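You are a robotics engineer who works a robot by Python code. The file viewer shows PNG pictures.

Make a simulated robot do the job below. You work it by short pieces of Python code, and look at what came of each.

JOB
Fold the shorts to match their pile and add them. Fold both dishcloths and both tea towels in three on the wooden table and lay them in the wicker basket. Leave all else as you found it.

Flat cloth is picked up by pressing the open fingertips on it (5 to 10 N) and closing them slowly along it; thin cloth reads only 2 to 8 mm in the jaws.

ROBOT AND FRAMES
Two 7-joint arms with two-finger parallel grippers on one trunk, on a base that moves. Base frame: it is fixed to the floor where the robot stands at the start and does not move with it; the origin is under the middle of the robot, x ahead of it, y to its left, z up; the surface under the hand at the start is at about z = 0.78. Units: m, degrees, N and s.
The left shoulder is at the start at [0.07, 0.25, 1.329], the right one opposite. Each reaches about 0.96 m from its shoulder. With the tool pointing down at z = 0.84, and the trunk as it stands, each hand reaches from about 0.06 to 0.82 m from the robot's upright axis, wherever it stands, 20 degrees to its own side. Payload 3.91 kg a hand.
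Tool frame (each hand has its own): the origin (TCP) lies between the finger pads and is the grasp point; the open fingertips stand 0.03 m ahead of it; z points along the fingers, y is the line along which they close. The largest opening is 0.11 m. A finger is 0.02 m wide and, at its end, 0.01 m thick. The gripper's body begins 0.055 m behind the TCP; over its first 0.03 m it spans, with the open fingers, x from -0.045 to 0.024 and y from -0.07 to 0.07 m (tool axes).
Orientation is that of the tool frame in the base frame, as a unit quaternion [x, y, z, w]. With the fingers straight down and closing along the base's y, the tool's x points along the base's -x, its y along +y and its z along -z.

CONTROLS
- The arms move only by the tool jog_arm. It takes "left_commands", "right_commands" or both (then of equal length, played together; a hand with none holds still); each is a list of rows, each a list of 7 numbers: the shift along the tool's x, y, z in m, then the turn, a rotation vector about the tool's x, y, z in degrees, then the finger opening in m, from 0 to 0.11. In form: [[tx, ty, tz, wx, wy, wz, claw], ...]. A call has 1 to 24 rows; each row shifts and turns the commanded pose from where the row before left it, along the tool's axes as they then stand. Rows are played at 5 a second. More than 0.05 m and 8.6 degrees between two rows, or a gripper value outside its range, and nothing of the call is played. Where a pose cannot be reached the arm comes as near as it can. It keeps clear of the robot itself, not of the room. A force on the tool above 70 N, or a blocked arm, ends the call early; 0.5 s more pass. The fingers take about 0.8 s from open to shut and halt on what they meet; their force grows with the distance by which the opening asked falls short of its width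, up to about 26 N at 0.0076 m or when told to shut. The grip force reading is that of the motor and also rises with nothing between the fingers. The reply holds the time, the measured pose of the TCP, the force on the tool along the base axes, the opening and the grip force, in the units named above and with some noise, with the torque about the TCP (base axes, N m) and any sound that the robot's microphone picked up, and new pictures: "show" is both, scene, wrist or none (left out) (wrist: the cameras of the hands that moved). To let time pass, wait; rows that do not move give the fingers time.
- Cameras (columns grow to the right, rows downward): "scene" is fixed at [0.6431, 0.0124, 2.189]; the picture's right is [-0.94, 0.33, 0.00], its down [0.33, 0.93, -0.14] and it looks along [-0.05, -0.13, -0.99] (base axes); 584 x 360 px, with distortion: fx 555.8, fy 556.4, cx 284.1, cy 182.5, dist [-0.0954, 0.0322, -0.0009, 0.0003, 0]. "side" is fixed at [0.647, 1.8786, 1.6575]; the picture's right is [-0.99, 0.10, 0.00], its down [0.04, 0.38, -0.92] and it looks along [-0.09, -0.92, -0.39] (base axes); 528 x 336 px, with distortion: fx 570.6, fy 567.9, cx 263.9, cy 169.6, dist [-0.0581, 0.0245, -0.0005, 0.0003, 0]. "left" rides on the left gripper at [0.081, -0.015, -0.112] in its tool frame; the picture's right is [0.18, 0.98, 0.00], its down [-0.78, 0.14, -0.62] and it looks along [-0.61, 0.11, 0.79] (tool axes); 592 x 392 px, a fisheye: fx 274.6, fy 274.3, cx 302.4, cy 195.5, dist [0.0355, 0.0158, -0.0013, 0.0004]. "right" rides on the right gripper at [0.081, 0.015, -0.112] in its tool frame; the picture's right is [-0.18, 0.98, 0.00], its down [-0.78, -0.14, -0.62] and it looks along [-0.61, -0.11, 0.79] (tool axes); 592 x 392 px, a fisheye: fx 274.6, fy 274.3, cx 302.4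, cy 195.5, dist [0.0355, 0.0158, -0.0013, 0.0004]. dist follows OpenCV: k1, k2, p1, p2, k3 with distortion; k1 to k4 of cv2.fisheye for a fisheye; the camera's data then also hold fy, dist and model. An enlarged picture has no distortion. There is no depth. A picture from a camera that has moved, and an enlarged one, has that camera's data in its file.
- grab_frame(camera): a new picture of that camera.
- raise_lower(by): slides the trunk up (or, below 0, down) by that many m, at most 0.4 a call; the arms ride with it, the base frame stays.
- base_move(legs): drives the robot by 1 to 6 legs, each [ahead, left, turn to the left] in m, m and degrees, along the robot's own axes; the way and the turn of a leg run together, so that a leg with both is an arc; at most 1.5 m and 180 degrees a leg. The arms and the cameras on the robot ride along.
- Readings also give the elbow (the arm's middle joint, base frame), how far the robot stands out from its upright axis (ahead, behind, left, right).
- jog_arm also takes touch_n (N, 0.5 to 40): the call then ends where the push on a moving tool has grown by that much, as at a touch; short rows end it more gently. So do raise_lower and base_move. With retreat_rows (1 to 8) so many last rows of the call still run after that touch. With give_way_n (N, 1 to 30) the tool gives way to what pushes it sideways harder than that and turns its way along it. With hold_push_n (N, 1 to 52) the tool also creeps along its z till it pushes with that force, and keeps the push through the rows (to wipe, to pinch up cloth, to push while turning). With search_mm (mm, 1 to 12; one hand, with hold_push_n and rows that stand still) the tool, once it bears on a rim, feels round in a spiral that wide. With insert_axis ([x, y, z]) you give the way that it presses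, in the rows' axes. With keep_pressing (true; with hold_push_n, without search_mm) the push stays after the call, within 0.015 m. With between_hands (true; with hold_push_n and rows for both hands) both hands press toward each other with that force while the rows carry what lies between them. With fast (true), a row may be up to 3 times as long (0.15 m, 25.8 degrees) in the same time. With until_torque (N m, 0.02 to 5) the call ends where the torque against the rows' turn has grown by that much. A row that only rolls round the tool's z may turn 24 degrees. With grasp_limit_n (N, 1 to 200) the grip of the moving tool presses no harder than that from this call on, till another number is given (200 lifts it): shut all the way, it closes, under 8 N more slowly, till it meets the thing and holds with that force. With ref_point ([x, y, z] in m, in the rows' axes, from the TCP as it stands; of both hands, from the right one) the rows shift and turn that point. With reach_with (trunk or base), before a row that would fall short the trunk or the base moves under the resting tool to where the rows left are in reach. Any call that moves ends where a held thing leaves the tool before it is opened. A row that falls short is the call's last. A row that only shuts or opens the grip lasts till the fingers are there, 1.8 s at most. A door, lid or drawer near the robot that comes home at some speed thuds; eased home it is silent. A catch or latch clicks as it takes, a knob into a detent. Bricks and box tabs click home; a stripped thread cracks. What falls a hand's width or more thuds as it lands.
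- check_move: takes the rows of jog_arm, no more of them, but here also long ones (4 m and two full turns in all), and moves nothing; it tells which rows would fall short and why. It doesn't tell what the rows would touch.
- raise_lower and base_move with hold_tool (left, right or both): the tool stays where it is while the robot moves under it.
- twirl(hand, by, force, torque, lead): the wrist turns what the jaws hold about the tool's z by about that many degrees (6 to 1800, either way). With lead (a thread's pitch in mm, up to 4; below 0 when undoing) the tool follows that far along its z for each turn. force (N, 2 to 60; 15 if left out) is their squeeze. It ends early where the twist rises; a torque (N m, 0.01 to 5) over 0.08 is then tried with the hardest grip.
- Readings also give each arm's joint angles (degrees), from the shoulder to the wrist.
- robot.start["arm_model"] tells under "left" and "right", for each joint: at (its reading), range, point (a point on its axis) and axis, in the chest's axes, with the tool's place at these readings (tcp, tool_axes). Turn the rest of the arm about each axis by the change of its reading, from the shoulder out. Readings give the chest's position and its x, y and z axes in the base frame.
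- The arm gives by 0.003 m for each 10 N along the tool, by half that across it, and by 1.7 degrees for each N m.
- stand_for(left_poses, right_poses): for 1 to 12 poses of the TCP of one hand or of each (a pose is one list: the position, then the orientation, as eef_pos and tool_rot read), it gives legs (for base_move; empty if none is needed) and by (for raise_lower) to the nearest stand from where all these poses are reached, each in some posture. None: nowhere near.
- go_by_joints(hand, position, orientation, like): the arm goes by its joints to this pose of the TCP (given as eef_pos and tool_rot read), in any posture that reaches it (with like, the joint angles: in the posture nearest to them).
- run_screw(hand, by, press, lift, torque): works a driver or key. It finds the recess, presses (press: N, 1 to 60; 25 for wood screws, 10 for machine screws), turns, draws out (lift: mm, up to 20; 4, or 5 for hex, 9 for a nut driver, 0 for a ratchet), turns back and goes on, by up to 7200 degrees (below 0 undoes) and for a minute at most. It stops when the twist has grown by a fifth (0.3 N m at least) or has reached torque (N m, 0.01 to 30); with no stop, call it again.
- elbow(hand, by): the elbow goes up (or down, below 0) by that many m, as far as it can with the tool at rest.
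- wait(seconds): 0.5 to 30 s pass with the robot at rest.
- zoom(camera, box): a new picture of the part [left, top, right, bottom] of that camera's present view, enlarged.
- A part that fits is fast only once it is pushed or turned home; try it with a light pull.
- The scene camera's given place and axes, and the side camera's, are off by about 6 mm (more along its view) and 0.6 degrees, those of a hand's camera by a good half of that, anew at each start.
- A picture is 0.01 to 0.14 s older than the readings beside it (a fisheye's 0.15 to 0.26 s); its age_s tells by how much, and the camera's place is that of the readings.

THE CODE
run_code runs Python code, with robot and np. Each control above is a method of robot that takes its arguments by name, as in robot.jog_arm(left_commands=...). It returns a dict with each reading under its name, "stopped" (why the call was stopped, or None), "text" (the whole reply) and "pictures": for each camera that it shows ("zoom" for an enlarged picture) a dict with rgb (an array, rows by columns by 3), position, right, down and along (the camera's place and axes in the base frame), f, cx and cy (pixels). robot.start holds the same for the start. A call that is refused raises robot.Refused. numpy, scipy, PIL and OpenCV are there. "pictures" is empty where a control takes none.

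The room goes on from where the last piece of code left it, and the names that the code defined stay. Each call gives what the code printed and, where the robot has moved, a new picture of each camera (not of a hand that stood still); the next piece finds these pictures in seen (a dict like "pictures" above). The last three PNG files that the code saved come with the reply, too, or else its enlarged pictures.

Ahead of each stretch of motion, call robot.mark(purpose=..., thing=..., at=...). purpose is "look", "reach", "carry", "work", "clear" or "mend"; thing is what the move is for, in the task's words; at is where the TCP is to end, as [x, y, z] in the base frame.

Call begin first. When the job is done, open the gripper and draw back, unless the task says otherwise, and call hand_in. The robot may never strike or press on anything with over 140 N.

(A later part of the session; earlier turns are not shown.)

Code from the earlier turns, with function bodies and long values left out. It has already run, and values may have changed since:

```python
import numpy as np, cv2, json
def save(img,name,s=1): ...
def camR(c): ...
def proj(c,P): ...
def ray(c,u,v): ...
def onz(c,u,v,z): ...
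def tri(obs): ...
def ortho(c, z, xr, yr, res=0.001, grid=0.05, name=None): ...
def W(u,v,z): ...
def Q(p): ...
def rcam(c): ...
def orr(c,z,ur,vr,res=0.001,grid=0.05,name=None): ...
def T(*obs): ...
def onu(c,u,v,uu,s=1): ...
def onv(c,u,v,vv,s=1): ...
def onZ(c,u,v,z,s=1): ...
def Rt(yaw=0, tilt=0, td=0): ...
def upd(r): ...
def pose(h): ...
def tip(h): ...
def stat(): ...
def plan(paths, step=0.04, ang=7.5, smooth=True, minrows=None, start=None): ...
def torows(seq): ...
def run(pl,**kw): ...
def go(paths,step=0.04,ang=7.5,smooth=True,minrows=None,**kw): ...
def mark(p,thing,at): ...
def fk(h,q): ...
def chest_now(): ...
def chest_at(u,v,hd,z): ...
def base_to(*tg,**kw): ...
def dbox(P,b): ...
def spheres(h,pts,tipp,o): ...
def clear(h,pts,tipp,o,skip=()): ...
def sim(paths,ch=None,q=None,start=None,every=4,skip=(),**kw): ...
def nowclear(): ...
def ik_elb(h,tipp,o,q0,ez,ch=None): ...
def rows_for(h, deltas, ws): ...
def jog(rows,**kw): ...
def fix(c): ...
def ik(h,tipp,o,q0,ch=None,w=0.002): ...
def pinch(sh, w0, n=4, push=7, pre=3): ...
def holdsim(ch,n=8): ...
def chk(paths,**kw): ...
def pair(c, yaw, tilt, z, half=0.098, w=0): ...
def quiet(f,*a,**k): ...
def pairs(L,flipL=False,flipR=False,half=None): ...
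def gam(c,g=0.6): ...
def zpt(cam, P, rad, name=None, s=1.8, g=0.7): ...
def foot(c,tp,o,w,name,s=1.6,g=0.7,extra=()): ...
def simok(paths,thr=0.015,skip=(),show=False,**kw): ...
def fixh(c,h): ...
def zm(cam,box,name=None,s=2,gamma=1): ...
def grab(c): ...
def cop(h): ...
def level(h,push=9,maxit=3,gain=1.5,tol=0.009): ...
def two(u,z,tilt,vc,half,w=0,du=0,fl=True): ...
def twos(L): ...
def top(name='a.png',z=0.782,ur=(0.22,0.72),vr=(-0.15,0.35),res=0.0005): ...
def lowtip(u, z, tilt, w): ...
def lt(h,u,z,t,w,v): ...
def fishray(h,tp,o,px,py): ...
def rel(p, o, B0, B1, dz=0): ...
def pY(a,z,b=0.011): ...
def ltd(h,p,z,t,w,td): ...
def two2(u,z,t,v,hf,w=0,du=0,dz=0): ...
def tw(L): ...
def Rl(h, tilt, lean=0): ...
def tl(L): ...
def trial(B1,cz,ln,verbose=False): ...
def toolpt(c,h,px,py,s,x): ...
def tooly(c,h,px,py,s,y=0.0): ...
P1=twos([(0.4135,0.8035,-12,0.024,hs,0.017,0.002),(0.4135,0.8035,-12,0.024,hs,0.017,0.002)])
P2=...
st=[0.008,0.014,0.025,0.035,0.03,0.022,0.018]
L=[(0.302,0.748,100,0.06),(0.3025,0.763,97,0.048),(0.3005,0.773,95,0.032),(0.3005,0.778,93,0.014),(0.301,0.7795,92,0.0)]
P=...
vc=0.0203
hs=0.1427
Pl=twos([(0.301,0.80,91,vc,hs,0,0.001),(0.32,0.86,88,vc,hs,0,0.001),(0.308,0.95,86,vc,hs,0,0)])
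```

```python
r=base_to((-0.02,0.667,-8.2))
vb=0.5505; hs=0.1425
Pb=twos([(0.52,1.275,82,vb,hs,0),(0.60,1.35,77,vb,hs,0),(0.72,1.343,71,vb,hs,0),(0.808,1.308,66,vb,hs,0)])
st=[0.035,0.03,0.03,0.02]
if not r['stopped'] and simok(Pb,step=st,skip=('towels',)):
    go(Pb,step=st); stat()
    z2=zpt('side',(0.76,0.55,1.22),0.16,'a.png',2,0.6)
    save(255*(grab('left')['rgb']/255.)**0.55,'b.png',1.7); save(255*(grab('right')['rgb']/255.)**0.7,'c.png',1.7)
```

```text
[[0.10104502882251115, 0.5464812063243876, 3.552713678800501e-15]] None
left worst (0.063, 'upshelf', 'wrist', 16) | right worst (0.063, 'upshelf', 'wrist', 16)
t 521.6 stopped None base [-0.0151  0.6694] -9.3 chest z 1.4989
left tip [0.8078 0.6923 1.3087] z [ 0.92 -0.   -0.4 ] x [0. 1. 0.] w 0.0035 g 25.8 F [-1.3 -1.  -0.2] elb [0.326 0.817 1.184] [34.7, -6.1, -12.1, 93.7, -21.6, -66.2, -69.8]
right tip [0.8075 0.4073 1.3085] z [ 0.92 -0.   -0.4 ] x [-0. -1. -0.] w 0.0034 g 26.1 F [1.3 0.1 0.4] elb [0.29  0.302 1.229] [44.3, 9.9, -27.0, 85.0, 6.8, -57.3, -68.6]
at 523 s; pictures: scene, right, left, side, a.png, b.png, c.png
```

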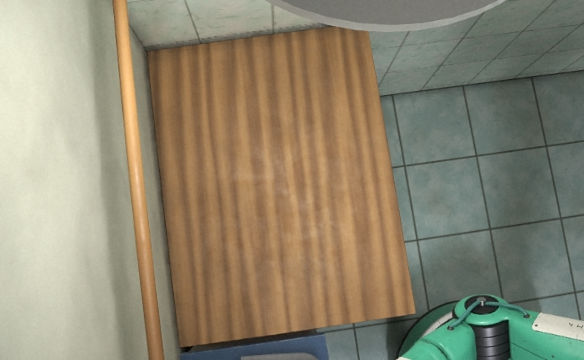

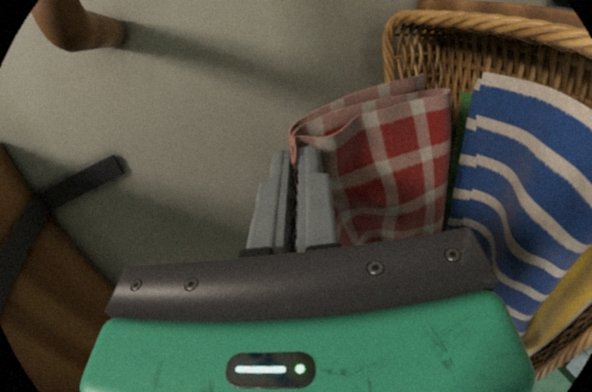

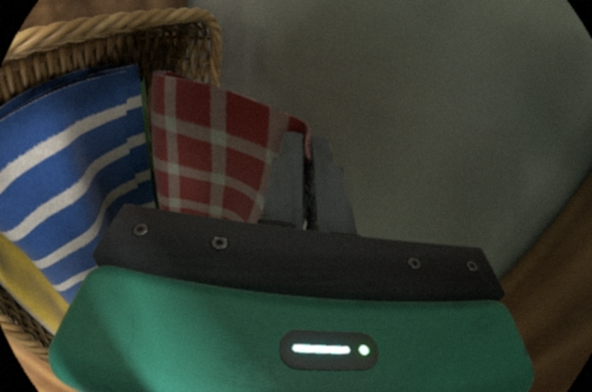

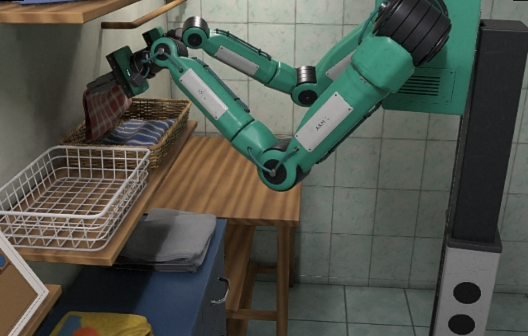

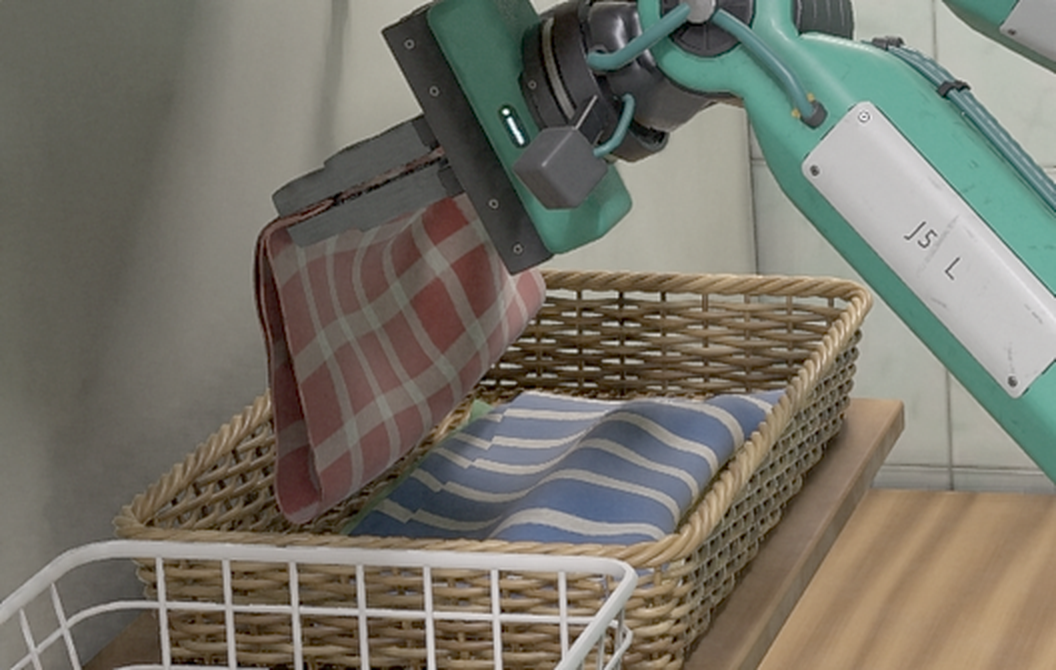

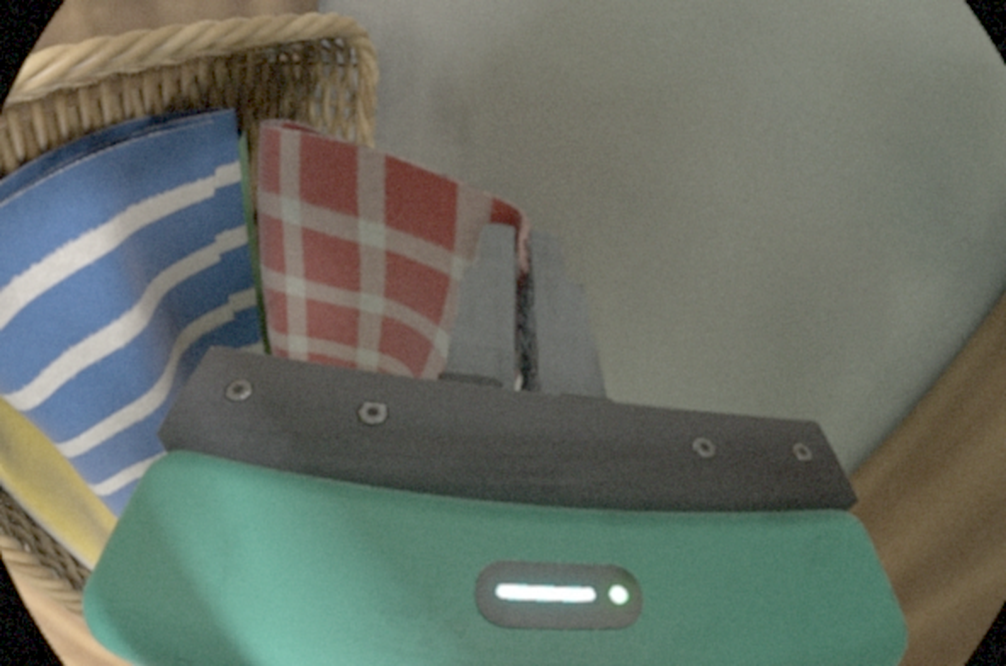

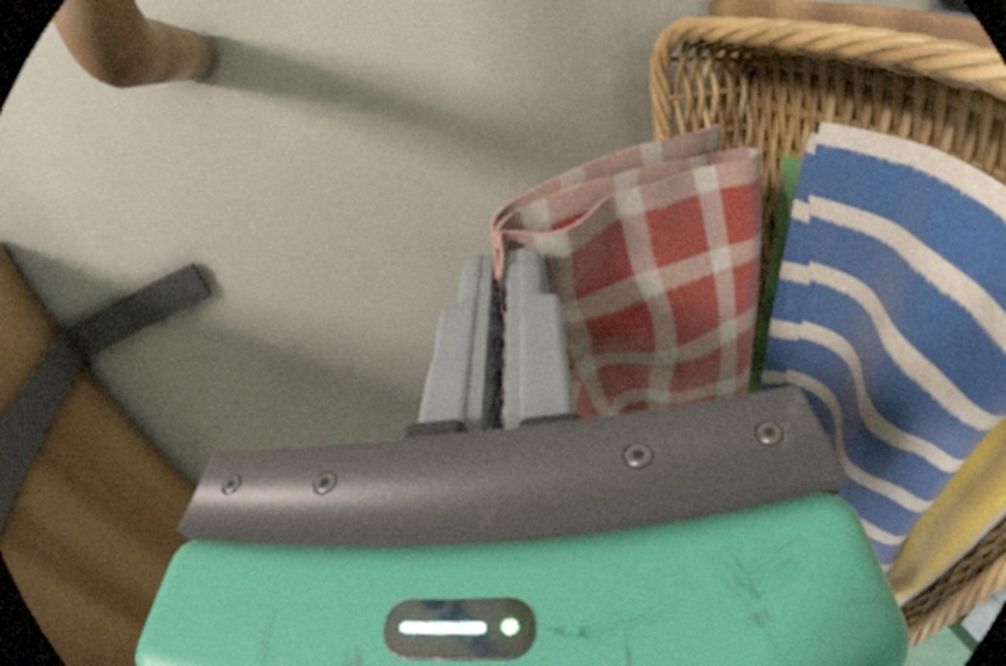

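```python
print(onv(z2,298,522,0.708,2))
Pb=twos([(0.808,1.286,61,vb,hs,0),(0.760,1.236,46,vb,hs,0),(0.704,1.184,31,vb,hs,0)])
st=[0.01,0.014,0.014]
if simok(Pb,step=st,skip=('baskets','shelf','towels')):
    go(Pb,step=st); stat()
    z2=zpt('side',(0.74,0.55,1.19),0.15,'a.png',2,0.6)
    save(255*(grab('left')['rgb']/255.)**0.55,'b.png',1.7); save(255*(grab('right')['rgb']/255.)**0.7,'c.png',1.7)
```

```text
[0.8166 0.708  1.183 ]
left worst (0.067, 'upshelf', 'wrist', 0) | right worst (0.067, 'upshelf', 'wrist', 0)
t 527.3 stopped None base [-0.0151  0.6694] -9.3 chest z 1.4979
left tip [0.7039 0.6924 1.1837] z [ 0.51 -0.   -0.86] x [-0.  1. -0.] w 0.0034 g 26.3 F [-0.6 -0.6  0.2] elb [0.294 0.791 1.169] [30.3, -10.6, -8.3, 95.5, -15.4, -97.2, -75.1]
right tip [0.7036 0.4072 1.1845] z [ 0.51 -0.   -0.86] x [ 0.   -1.    0.01] w 0.0034 g 26.2 F [0.4 0.1 0.2] elb [0.273 0.293 1.215] [41.6, 11.7, -28.5, 87.4, 19.5, -89.6, -71.2]
at 527 s; pictures: scene, right, left, side, a.png, b.png, c.png
```

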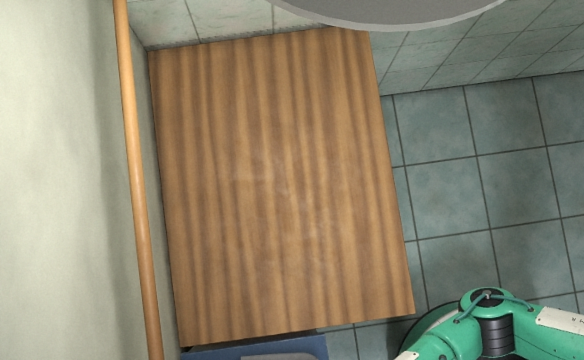

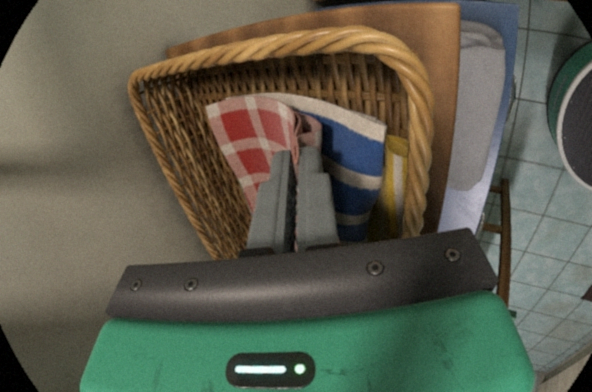

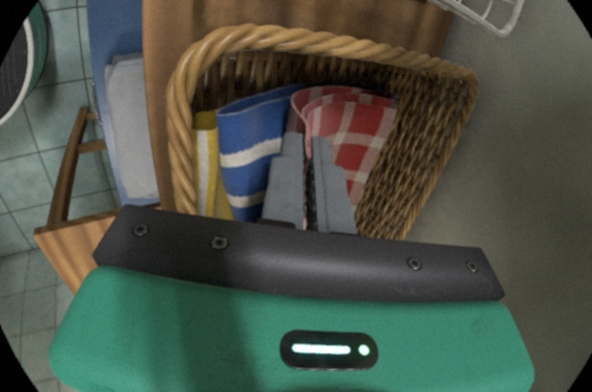

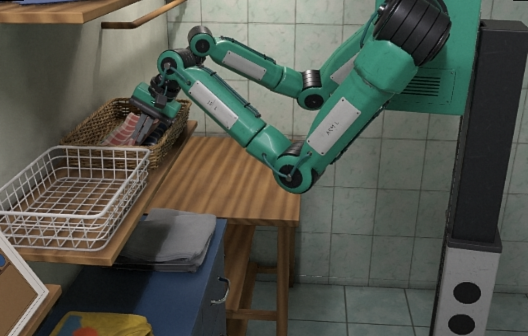

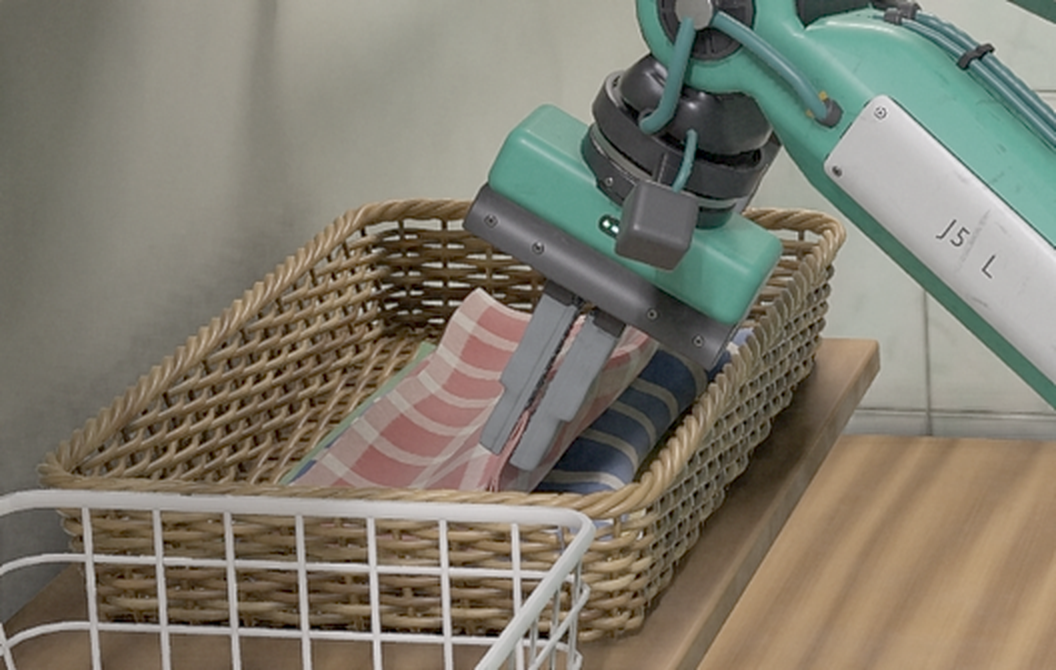

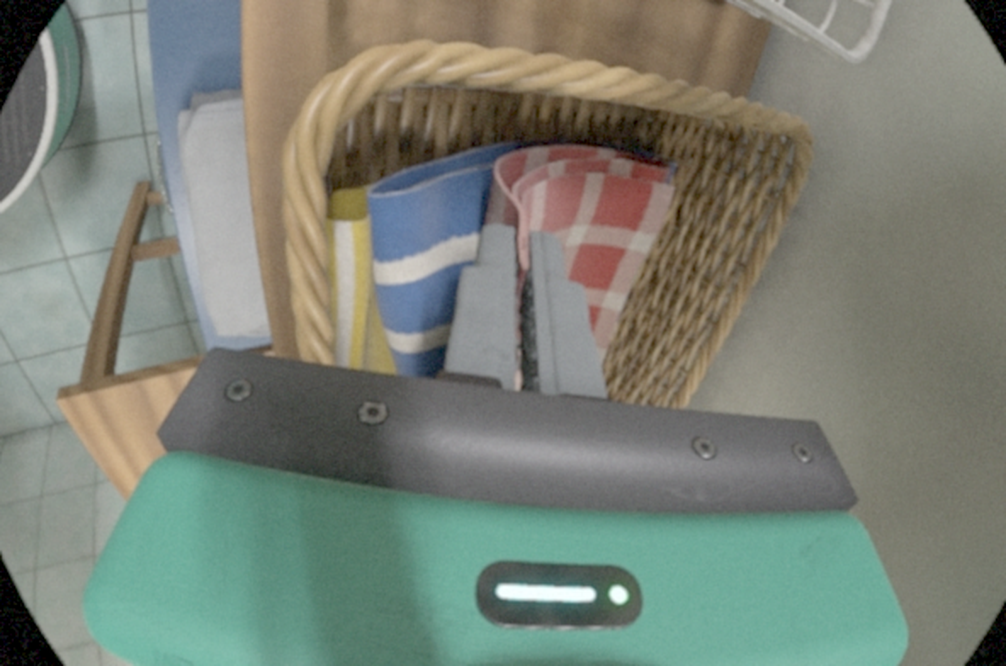

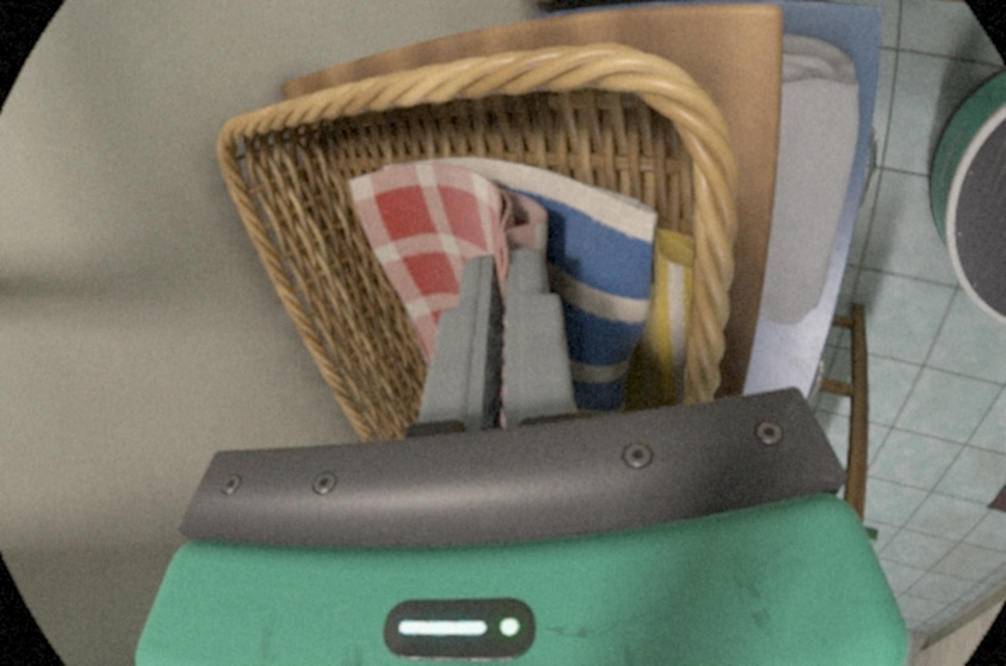

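```python
print(onv(z2,480,290,0.395,2))
Pb=twos([(0.692,1.177,29,vb,hs,0),(0.683,1.170,27,vb,hs,0)])
r=go(Pb,minrows=[2,2]); stat()
z2=zpt('side',(0.74,0.55,1.19),0.15,'a.png',2,0.6)
zl=zm('left',(180,50,430,230),'b.png',1.4,0.55); zr=zm('right',(180,60,430,240),'c.png',1.4,0.7)
```

```text
[0.8149 0.395  1.1633]
t 529.1 stopped None base [-0.0151  0.6694] -9.3 chest z 1.4982
left tip [0.6836 0.6928 1.1705] z [ 0.45 -0.   -0.89] x [0. 1. 0.] w 0.0034 g 26.2 F [-0.4 -0.7  0.1] elb [0.283 0.787 1.165] [28.6, -11.6, -7.6, 96.7, -15.6, -100.2, -76.4]
right tip [0.6828 0.4074 1.1697] z [ 0.45 -0.   -0.89] x [-0. -1.  0.] w 0.0034 g 26.0 F [0.6 0.3 0. ] elb [0.265 0.291 1.209] [40.1, 12.1, -28.6, 88.8, 20.4, -92.9, -70.3]
at 529 s; pictures: scene, right, left, side, a.png, b.png, c.png
```

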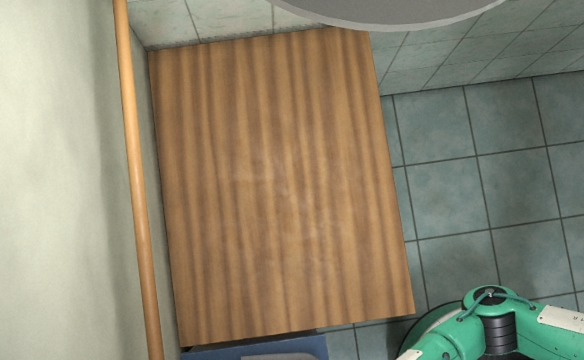

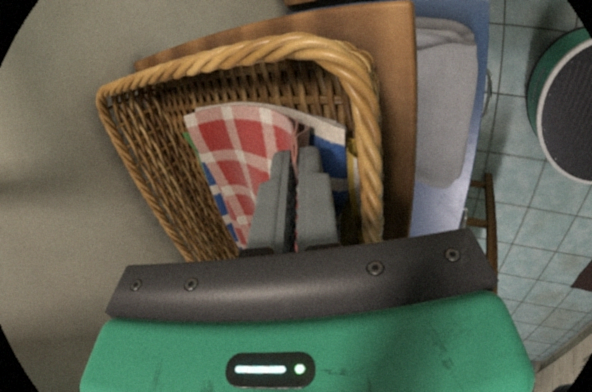

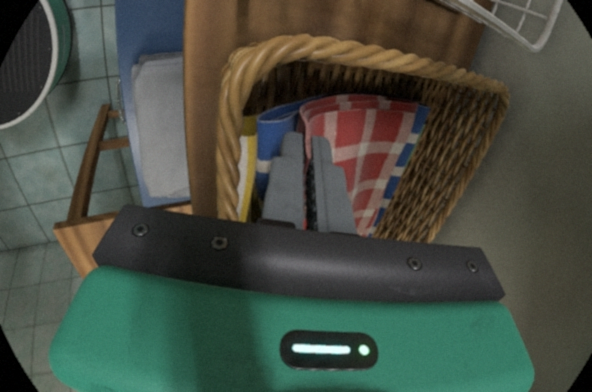

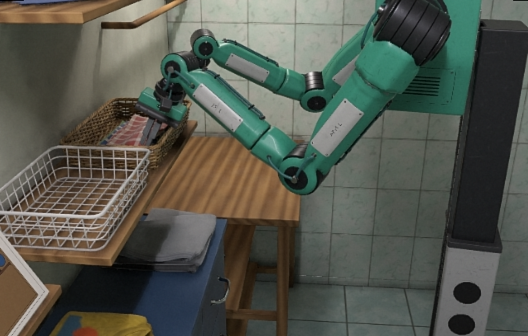

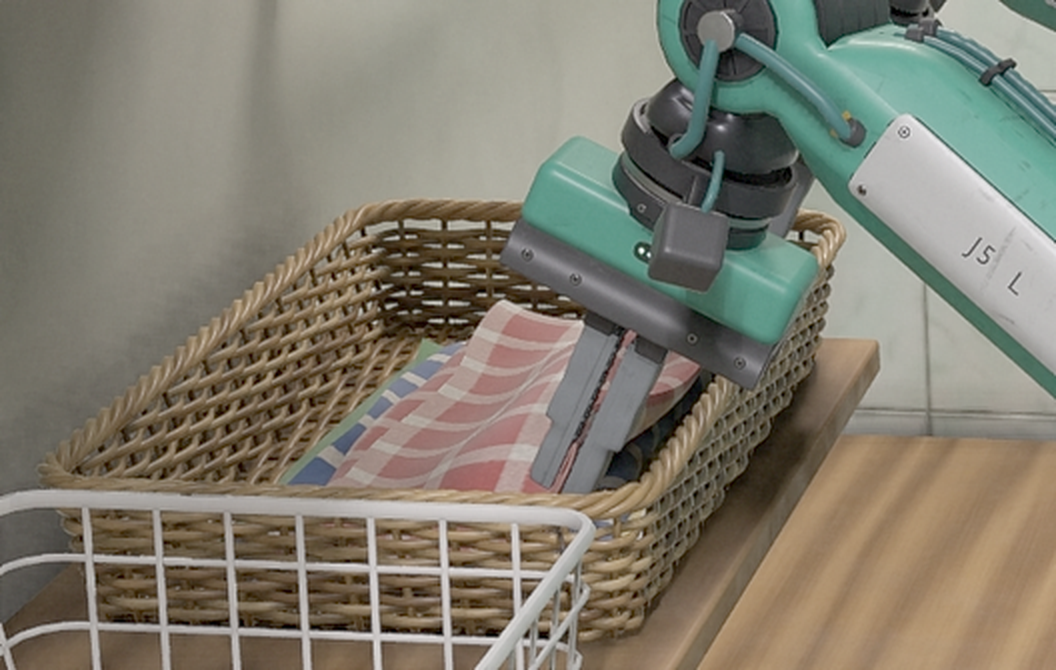

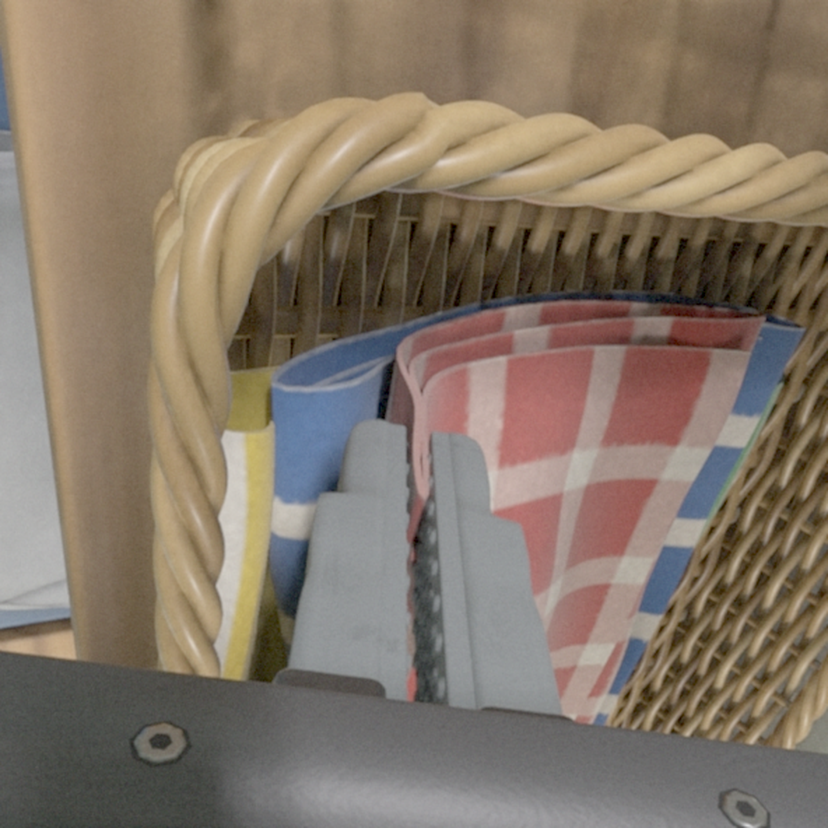

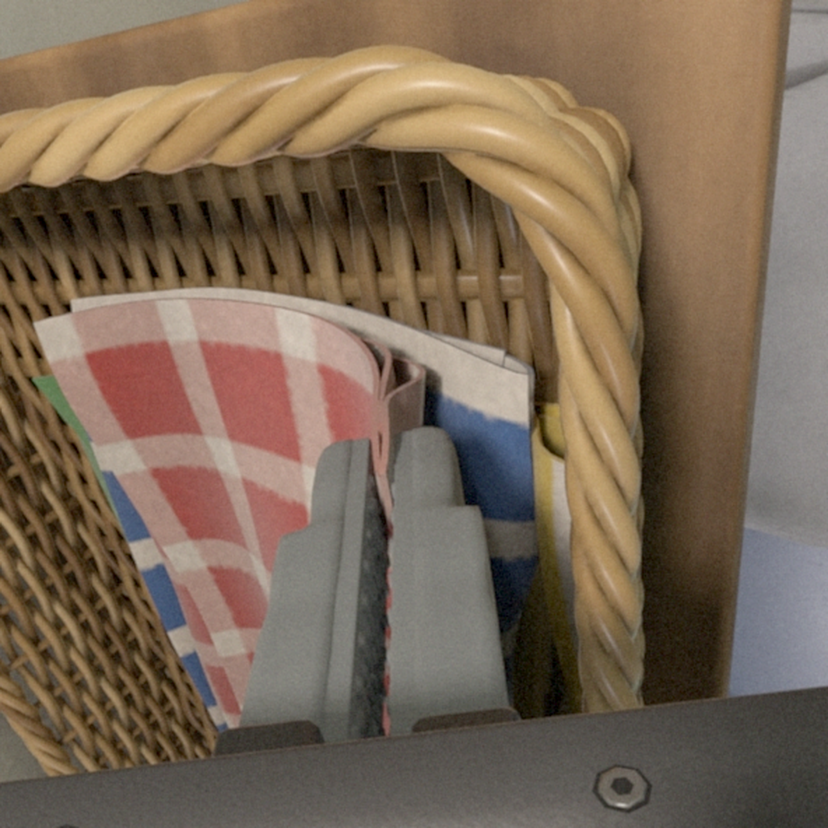

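```python
Pb=twos([(0.6835,1.171,25,vb,hs,0.019),(0.6835,1.171,25,vb,hs,0.019)])
r=go(Pb,minrows=[2,1]); 
if not r['stopped']:
    Pc=twos([(0.674,1.187,20,vb,hs,0.02),(0.661,1.228,26,vb,hs,0.024),(0.625,1.265,42,vb,hs,0.03)])
    st=[0.008,0.02,0.03]
    if simok(Pc,step=st,skip=('baskets','shelf','towels')):
        mark('clear','red checked tea towel',(0.625,vb,1.265)); go(Pc,step=st)
stat()
z2=zpt('side',(0.74,0.55,1.17),0.15,'a.png',2,0.6)
zl=zm('left',(200,20,430,240),'b.png',1.5,0.55); zr=zm('right',(180,20,410,260),'c.png',1.5,0.7)
```

```text
left worst (0.051, 'upshelf', 'wrist', 6) | right worst (0.051, 'upshelf', 'wrist', 6)
t 532.9 stopped None base [-0.0151  0.6694] -9.3 chest z 1.499
left tip [0.6232 0.6931 1.2652] z [ 0.67 -0.   -0.75] x [ 0.  1. -0.] w 0.0304 g 0.1 F [-0.9 -0.9  0. ] elb [0.264 0.811 1.148] [24.5, -8.0, -17.8, 117.3, -18.9, -104.0, -72.3]
right tip [0.6247 0.4076 1.2652] z [ 0.67  0.   -0.75] x [ 0.01 -1.    0.  ] w 0.0304 g 0.1 F [ 0.9 -0.4 -0.1] elb [0.228 0.265 1.193] [34.8, 16.7, -25.7, 112.0, 17.6, -95.1, -66.6]
at 533 s; pictures: scene, right, left, side, a.png, b.png, c.png
```

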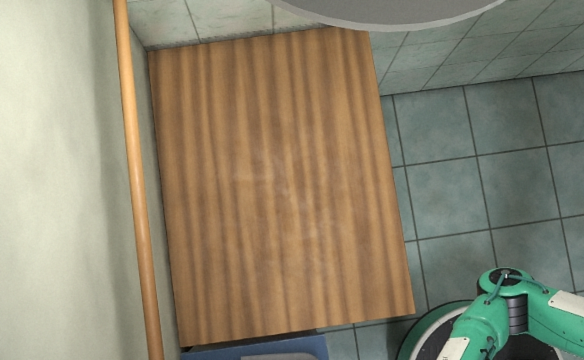

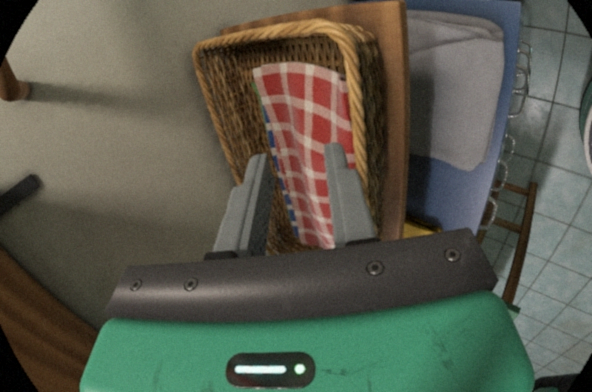

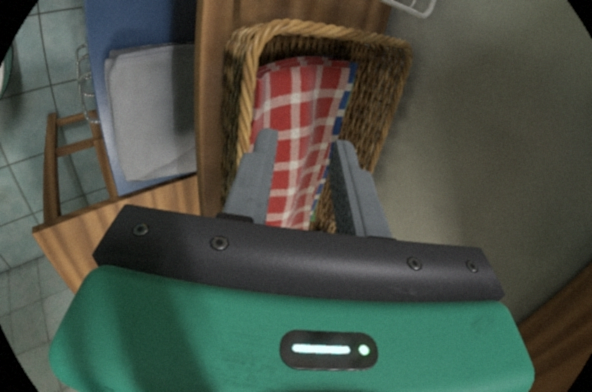

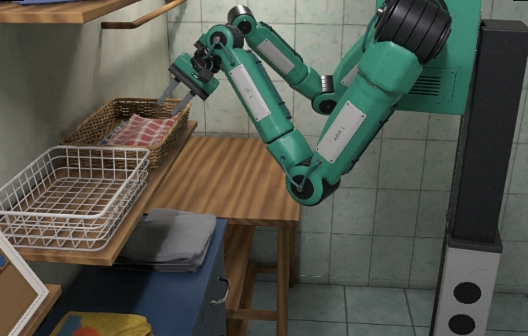

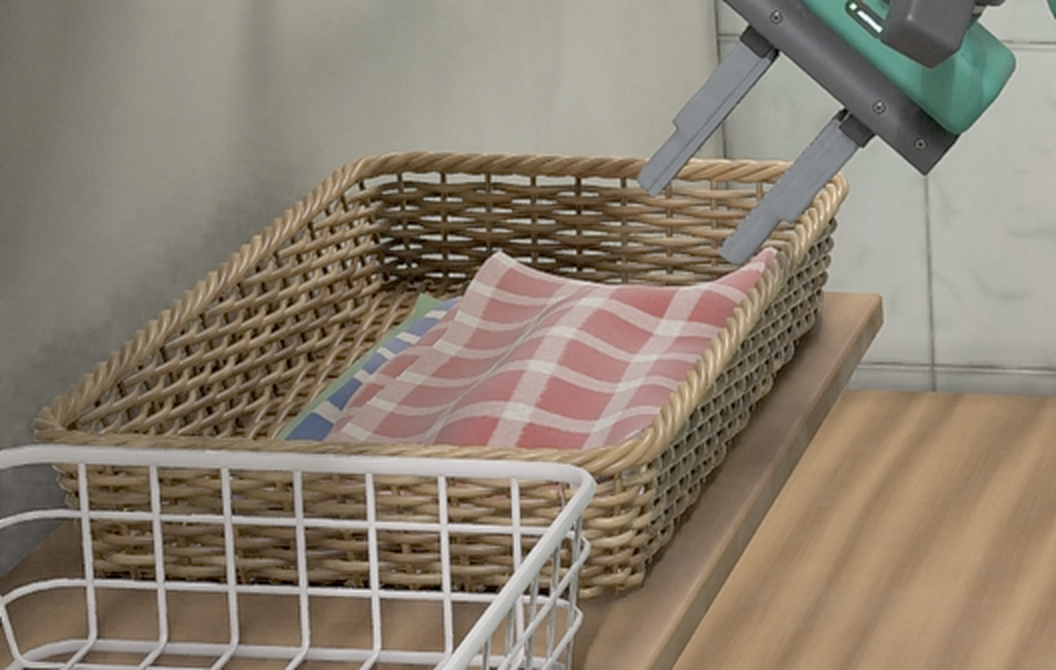

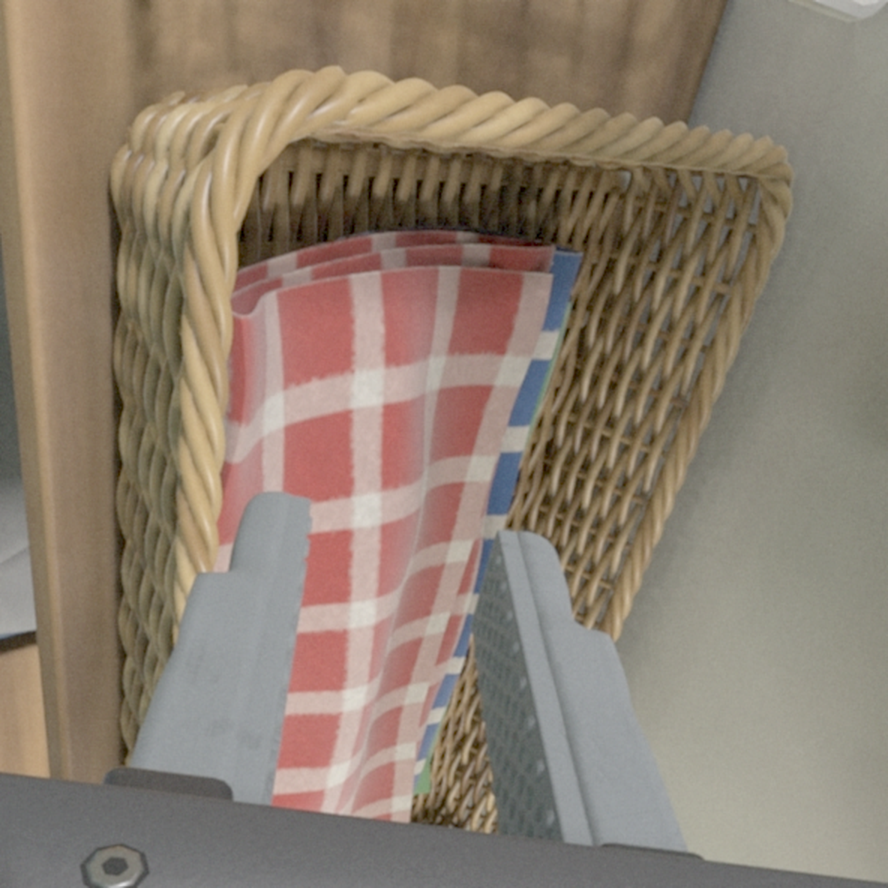

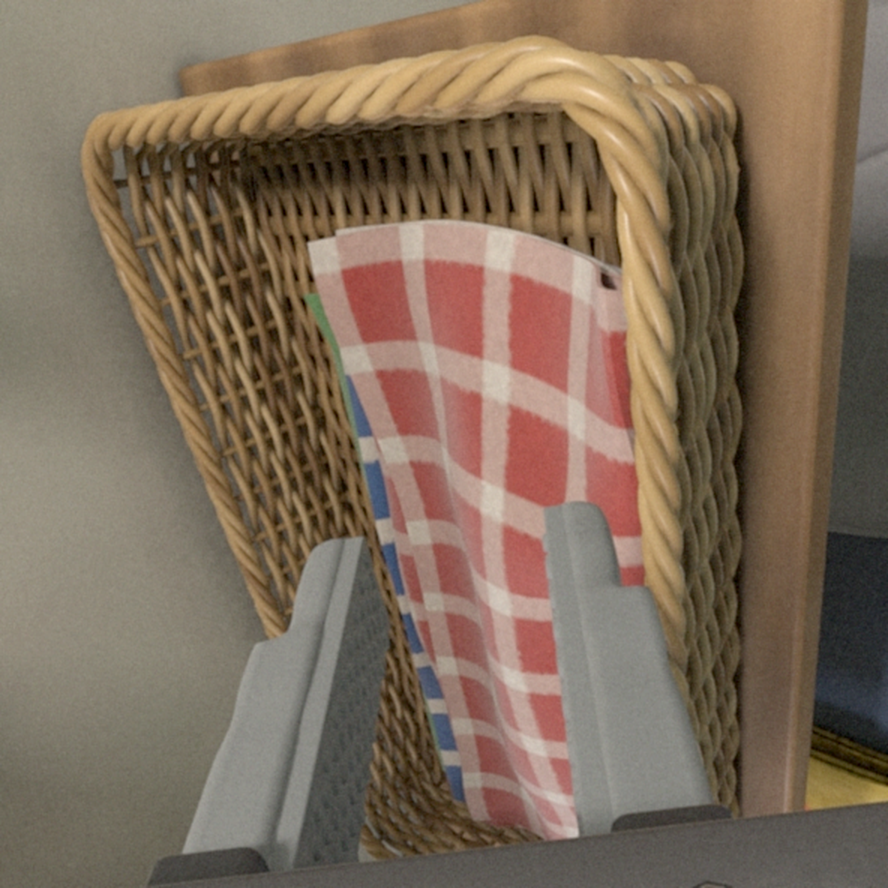

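```python
print(onv(z2,772,249,0.395,2),onv(z2,500,252,0.395,2),onv(z2,620,287,0.395,2))
z3=zpt('side',(0.68,0.45,1.17),0.07,'a.png',2,0.6)
zl=zm('left',(225,40,325,140),'b.png',1.4,0.55); zr=zm('right',(290,50,390,150),'c.png',1.4,0.7)
```

```text
[0.6704 0.395  1.1649] [0.8051 0.395  1.1595] [0.7468 0.395  1.1435]
at 533 s; pictures: a.png, b.png, c.png
```

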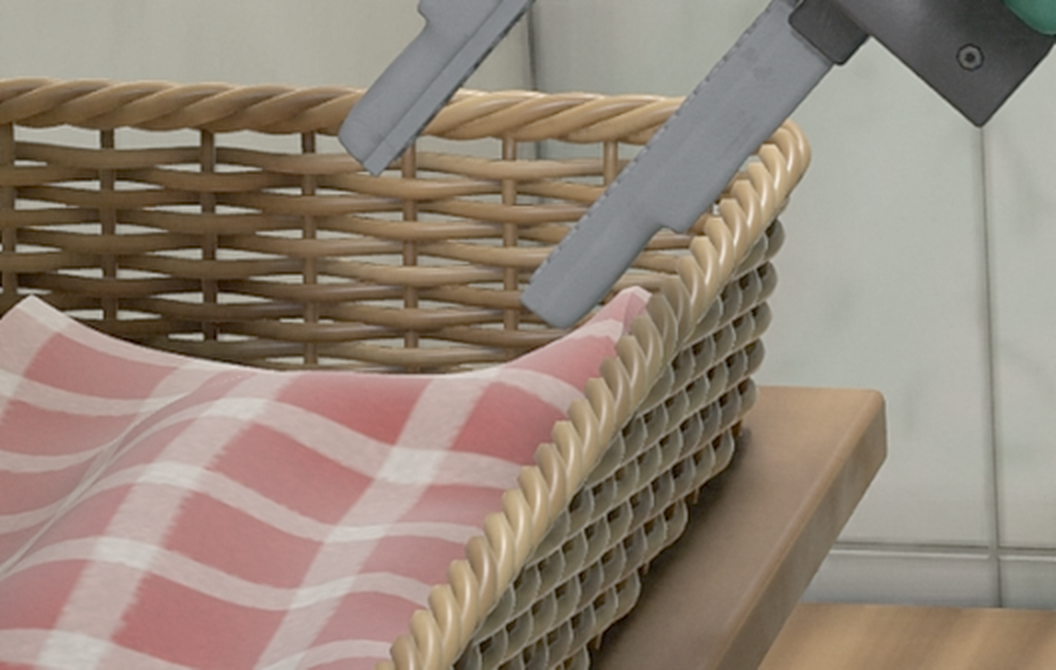

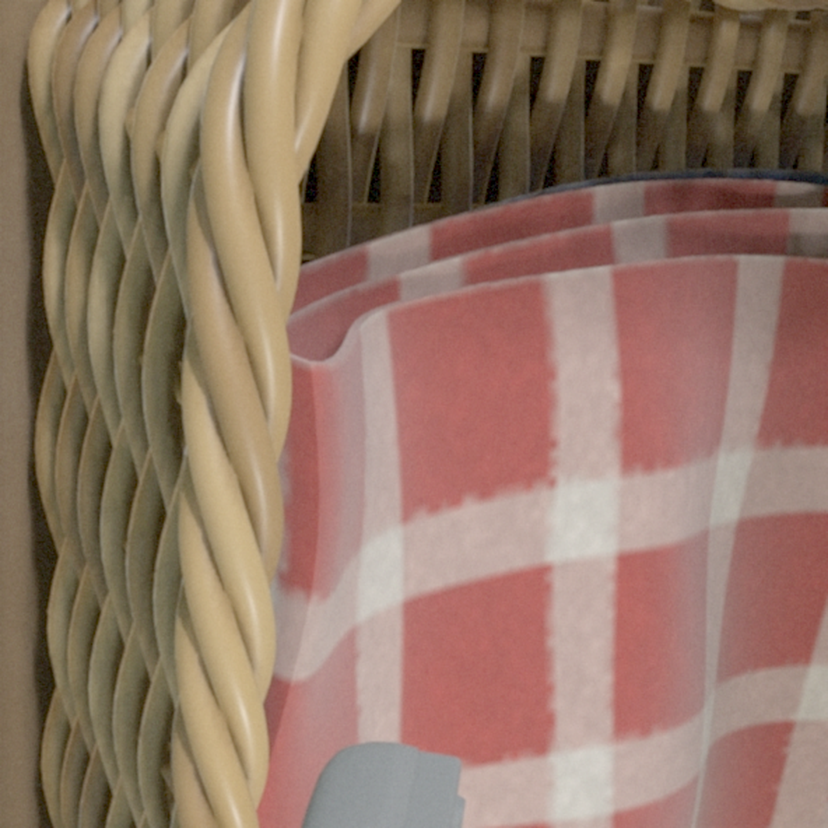

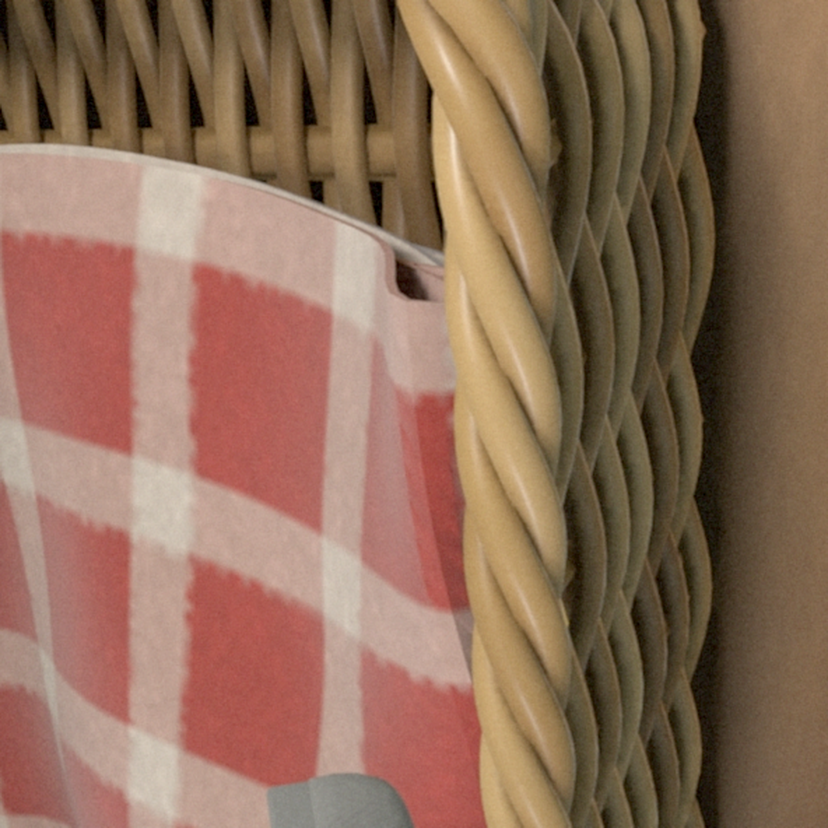

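```python
Pd=twos([(0.55,1.255,58,vb+0.01,0.155,0.05),(0.47,1.19,68,vb+0.02,0.17,0.08)])
if simok(Pd,step=0.03,skip=('towels',)):
    mark('clear','wicker basket',(0.47,vb,1.19)); go(Pd,step=0.03); stat()
s0=robot.start['pictures']; print(list(s0))
a=np.concatenate([s0['side']['rgb'],grab('side')['rgb']],0); save(a,'a.png',1.8)
b=np.concatenate([s0['scene']['rgb'],grab('scene')['rgb']],0); save(b,'b.png',1.5)
z3=zpt('side',(0.68,0.5,0.82),0.16,'c.png',2,0.7)
```

```text
left worst (0.109, 'upshelf', 'wrist', 0) | right worst (0.108, 'upshelf', 'wrist', 0)
t 534.9 stopped None base [-0.0151  0.6694] -9.3 chest z 1.4984
left tip [0.4708 0.7385 1.1888] z [ 0.93 -0.   -0.37] x [-0.  1. -0.] w 0.0804 g 0.0 F [-1.  -0.9  0.2] elb [0.021 0.968 1.111] [-14.5, 9.3, -32.9, 136.1, -44.4, -65.6, -48.9]
right tip [0.4702 0.4006 1.1897] z [ 0.93 -0.   -0.37] x [-0. -1. -0.] w 0.0804 g 0.1 F [1.5 0.2 0.6] elb [-0.041  0.236  1.141] [-7.2, 27.7, -23.7, 134.3, -11.1, -53.8, -55.3]
['scene', 'right', 'left', 'side']
at 535 s; pictures: scene, right, left, side, a.png, b.png, c.png
```

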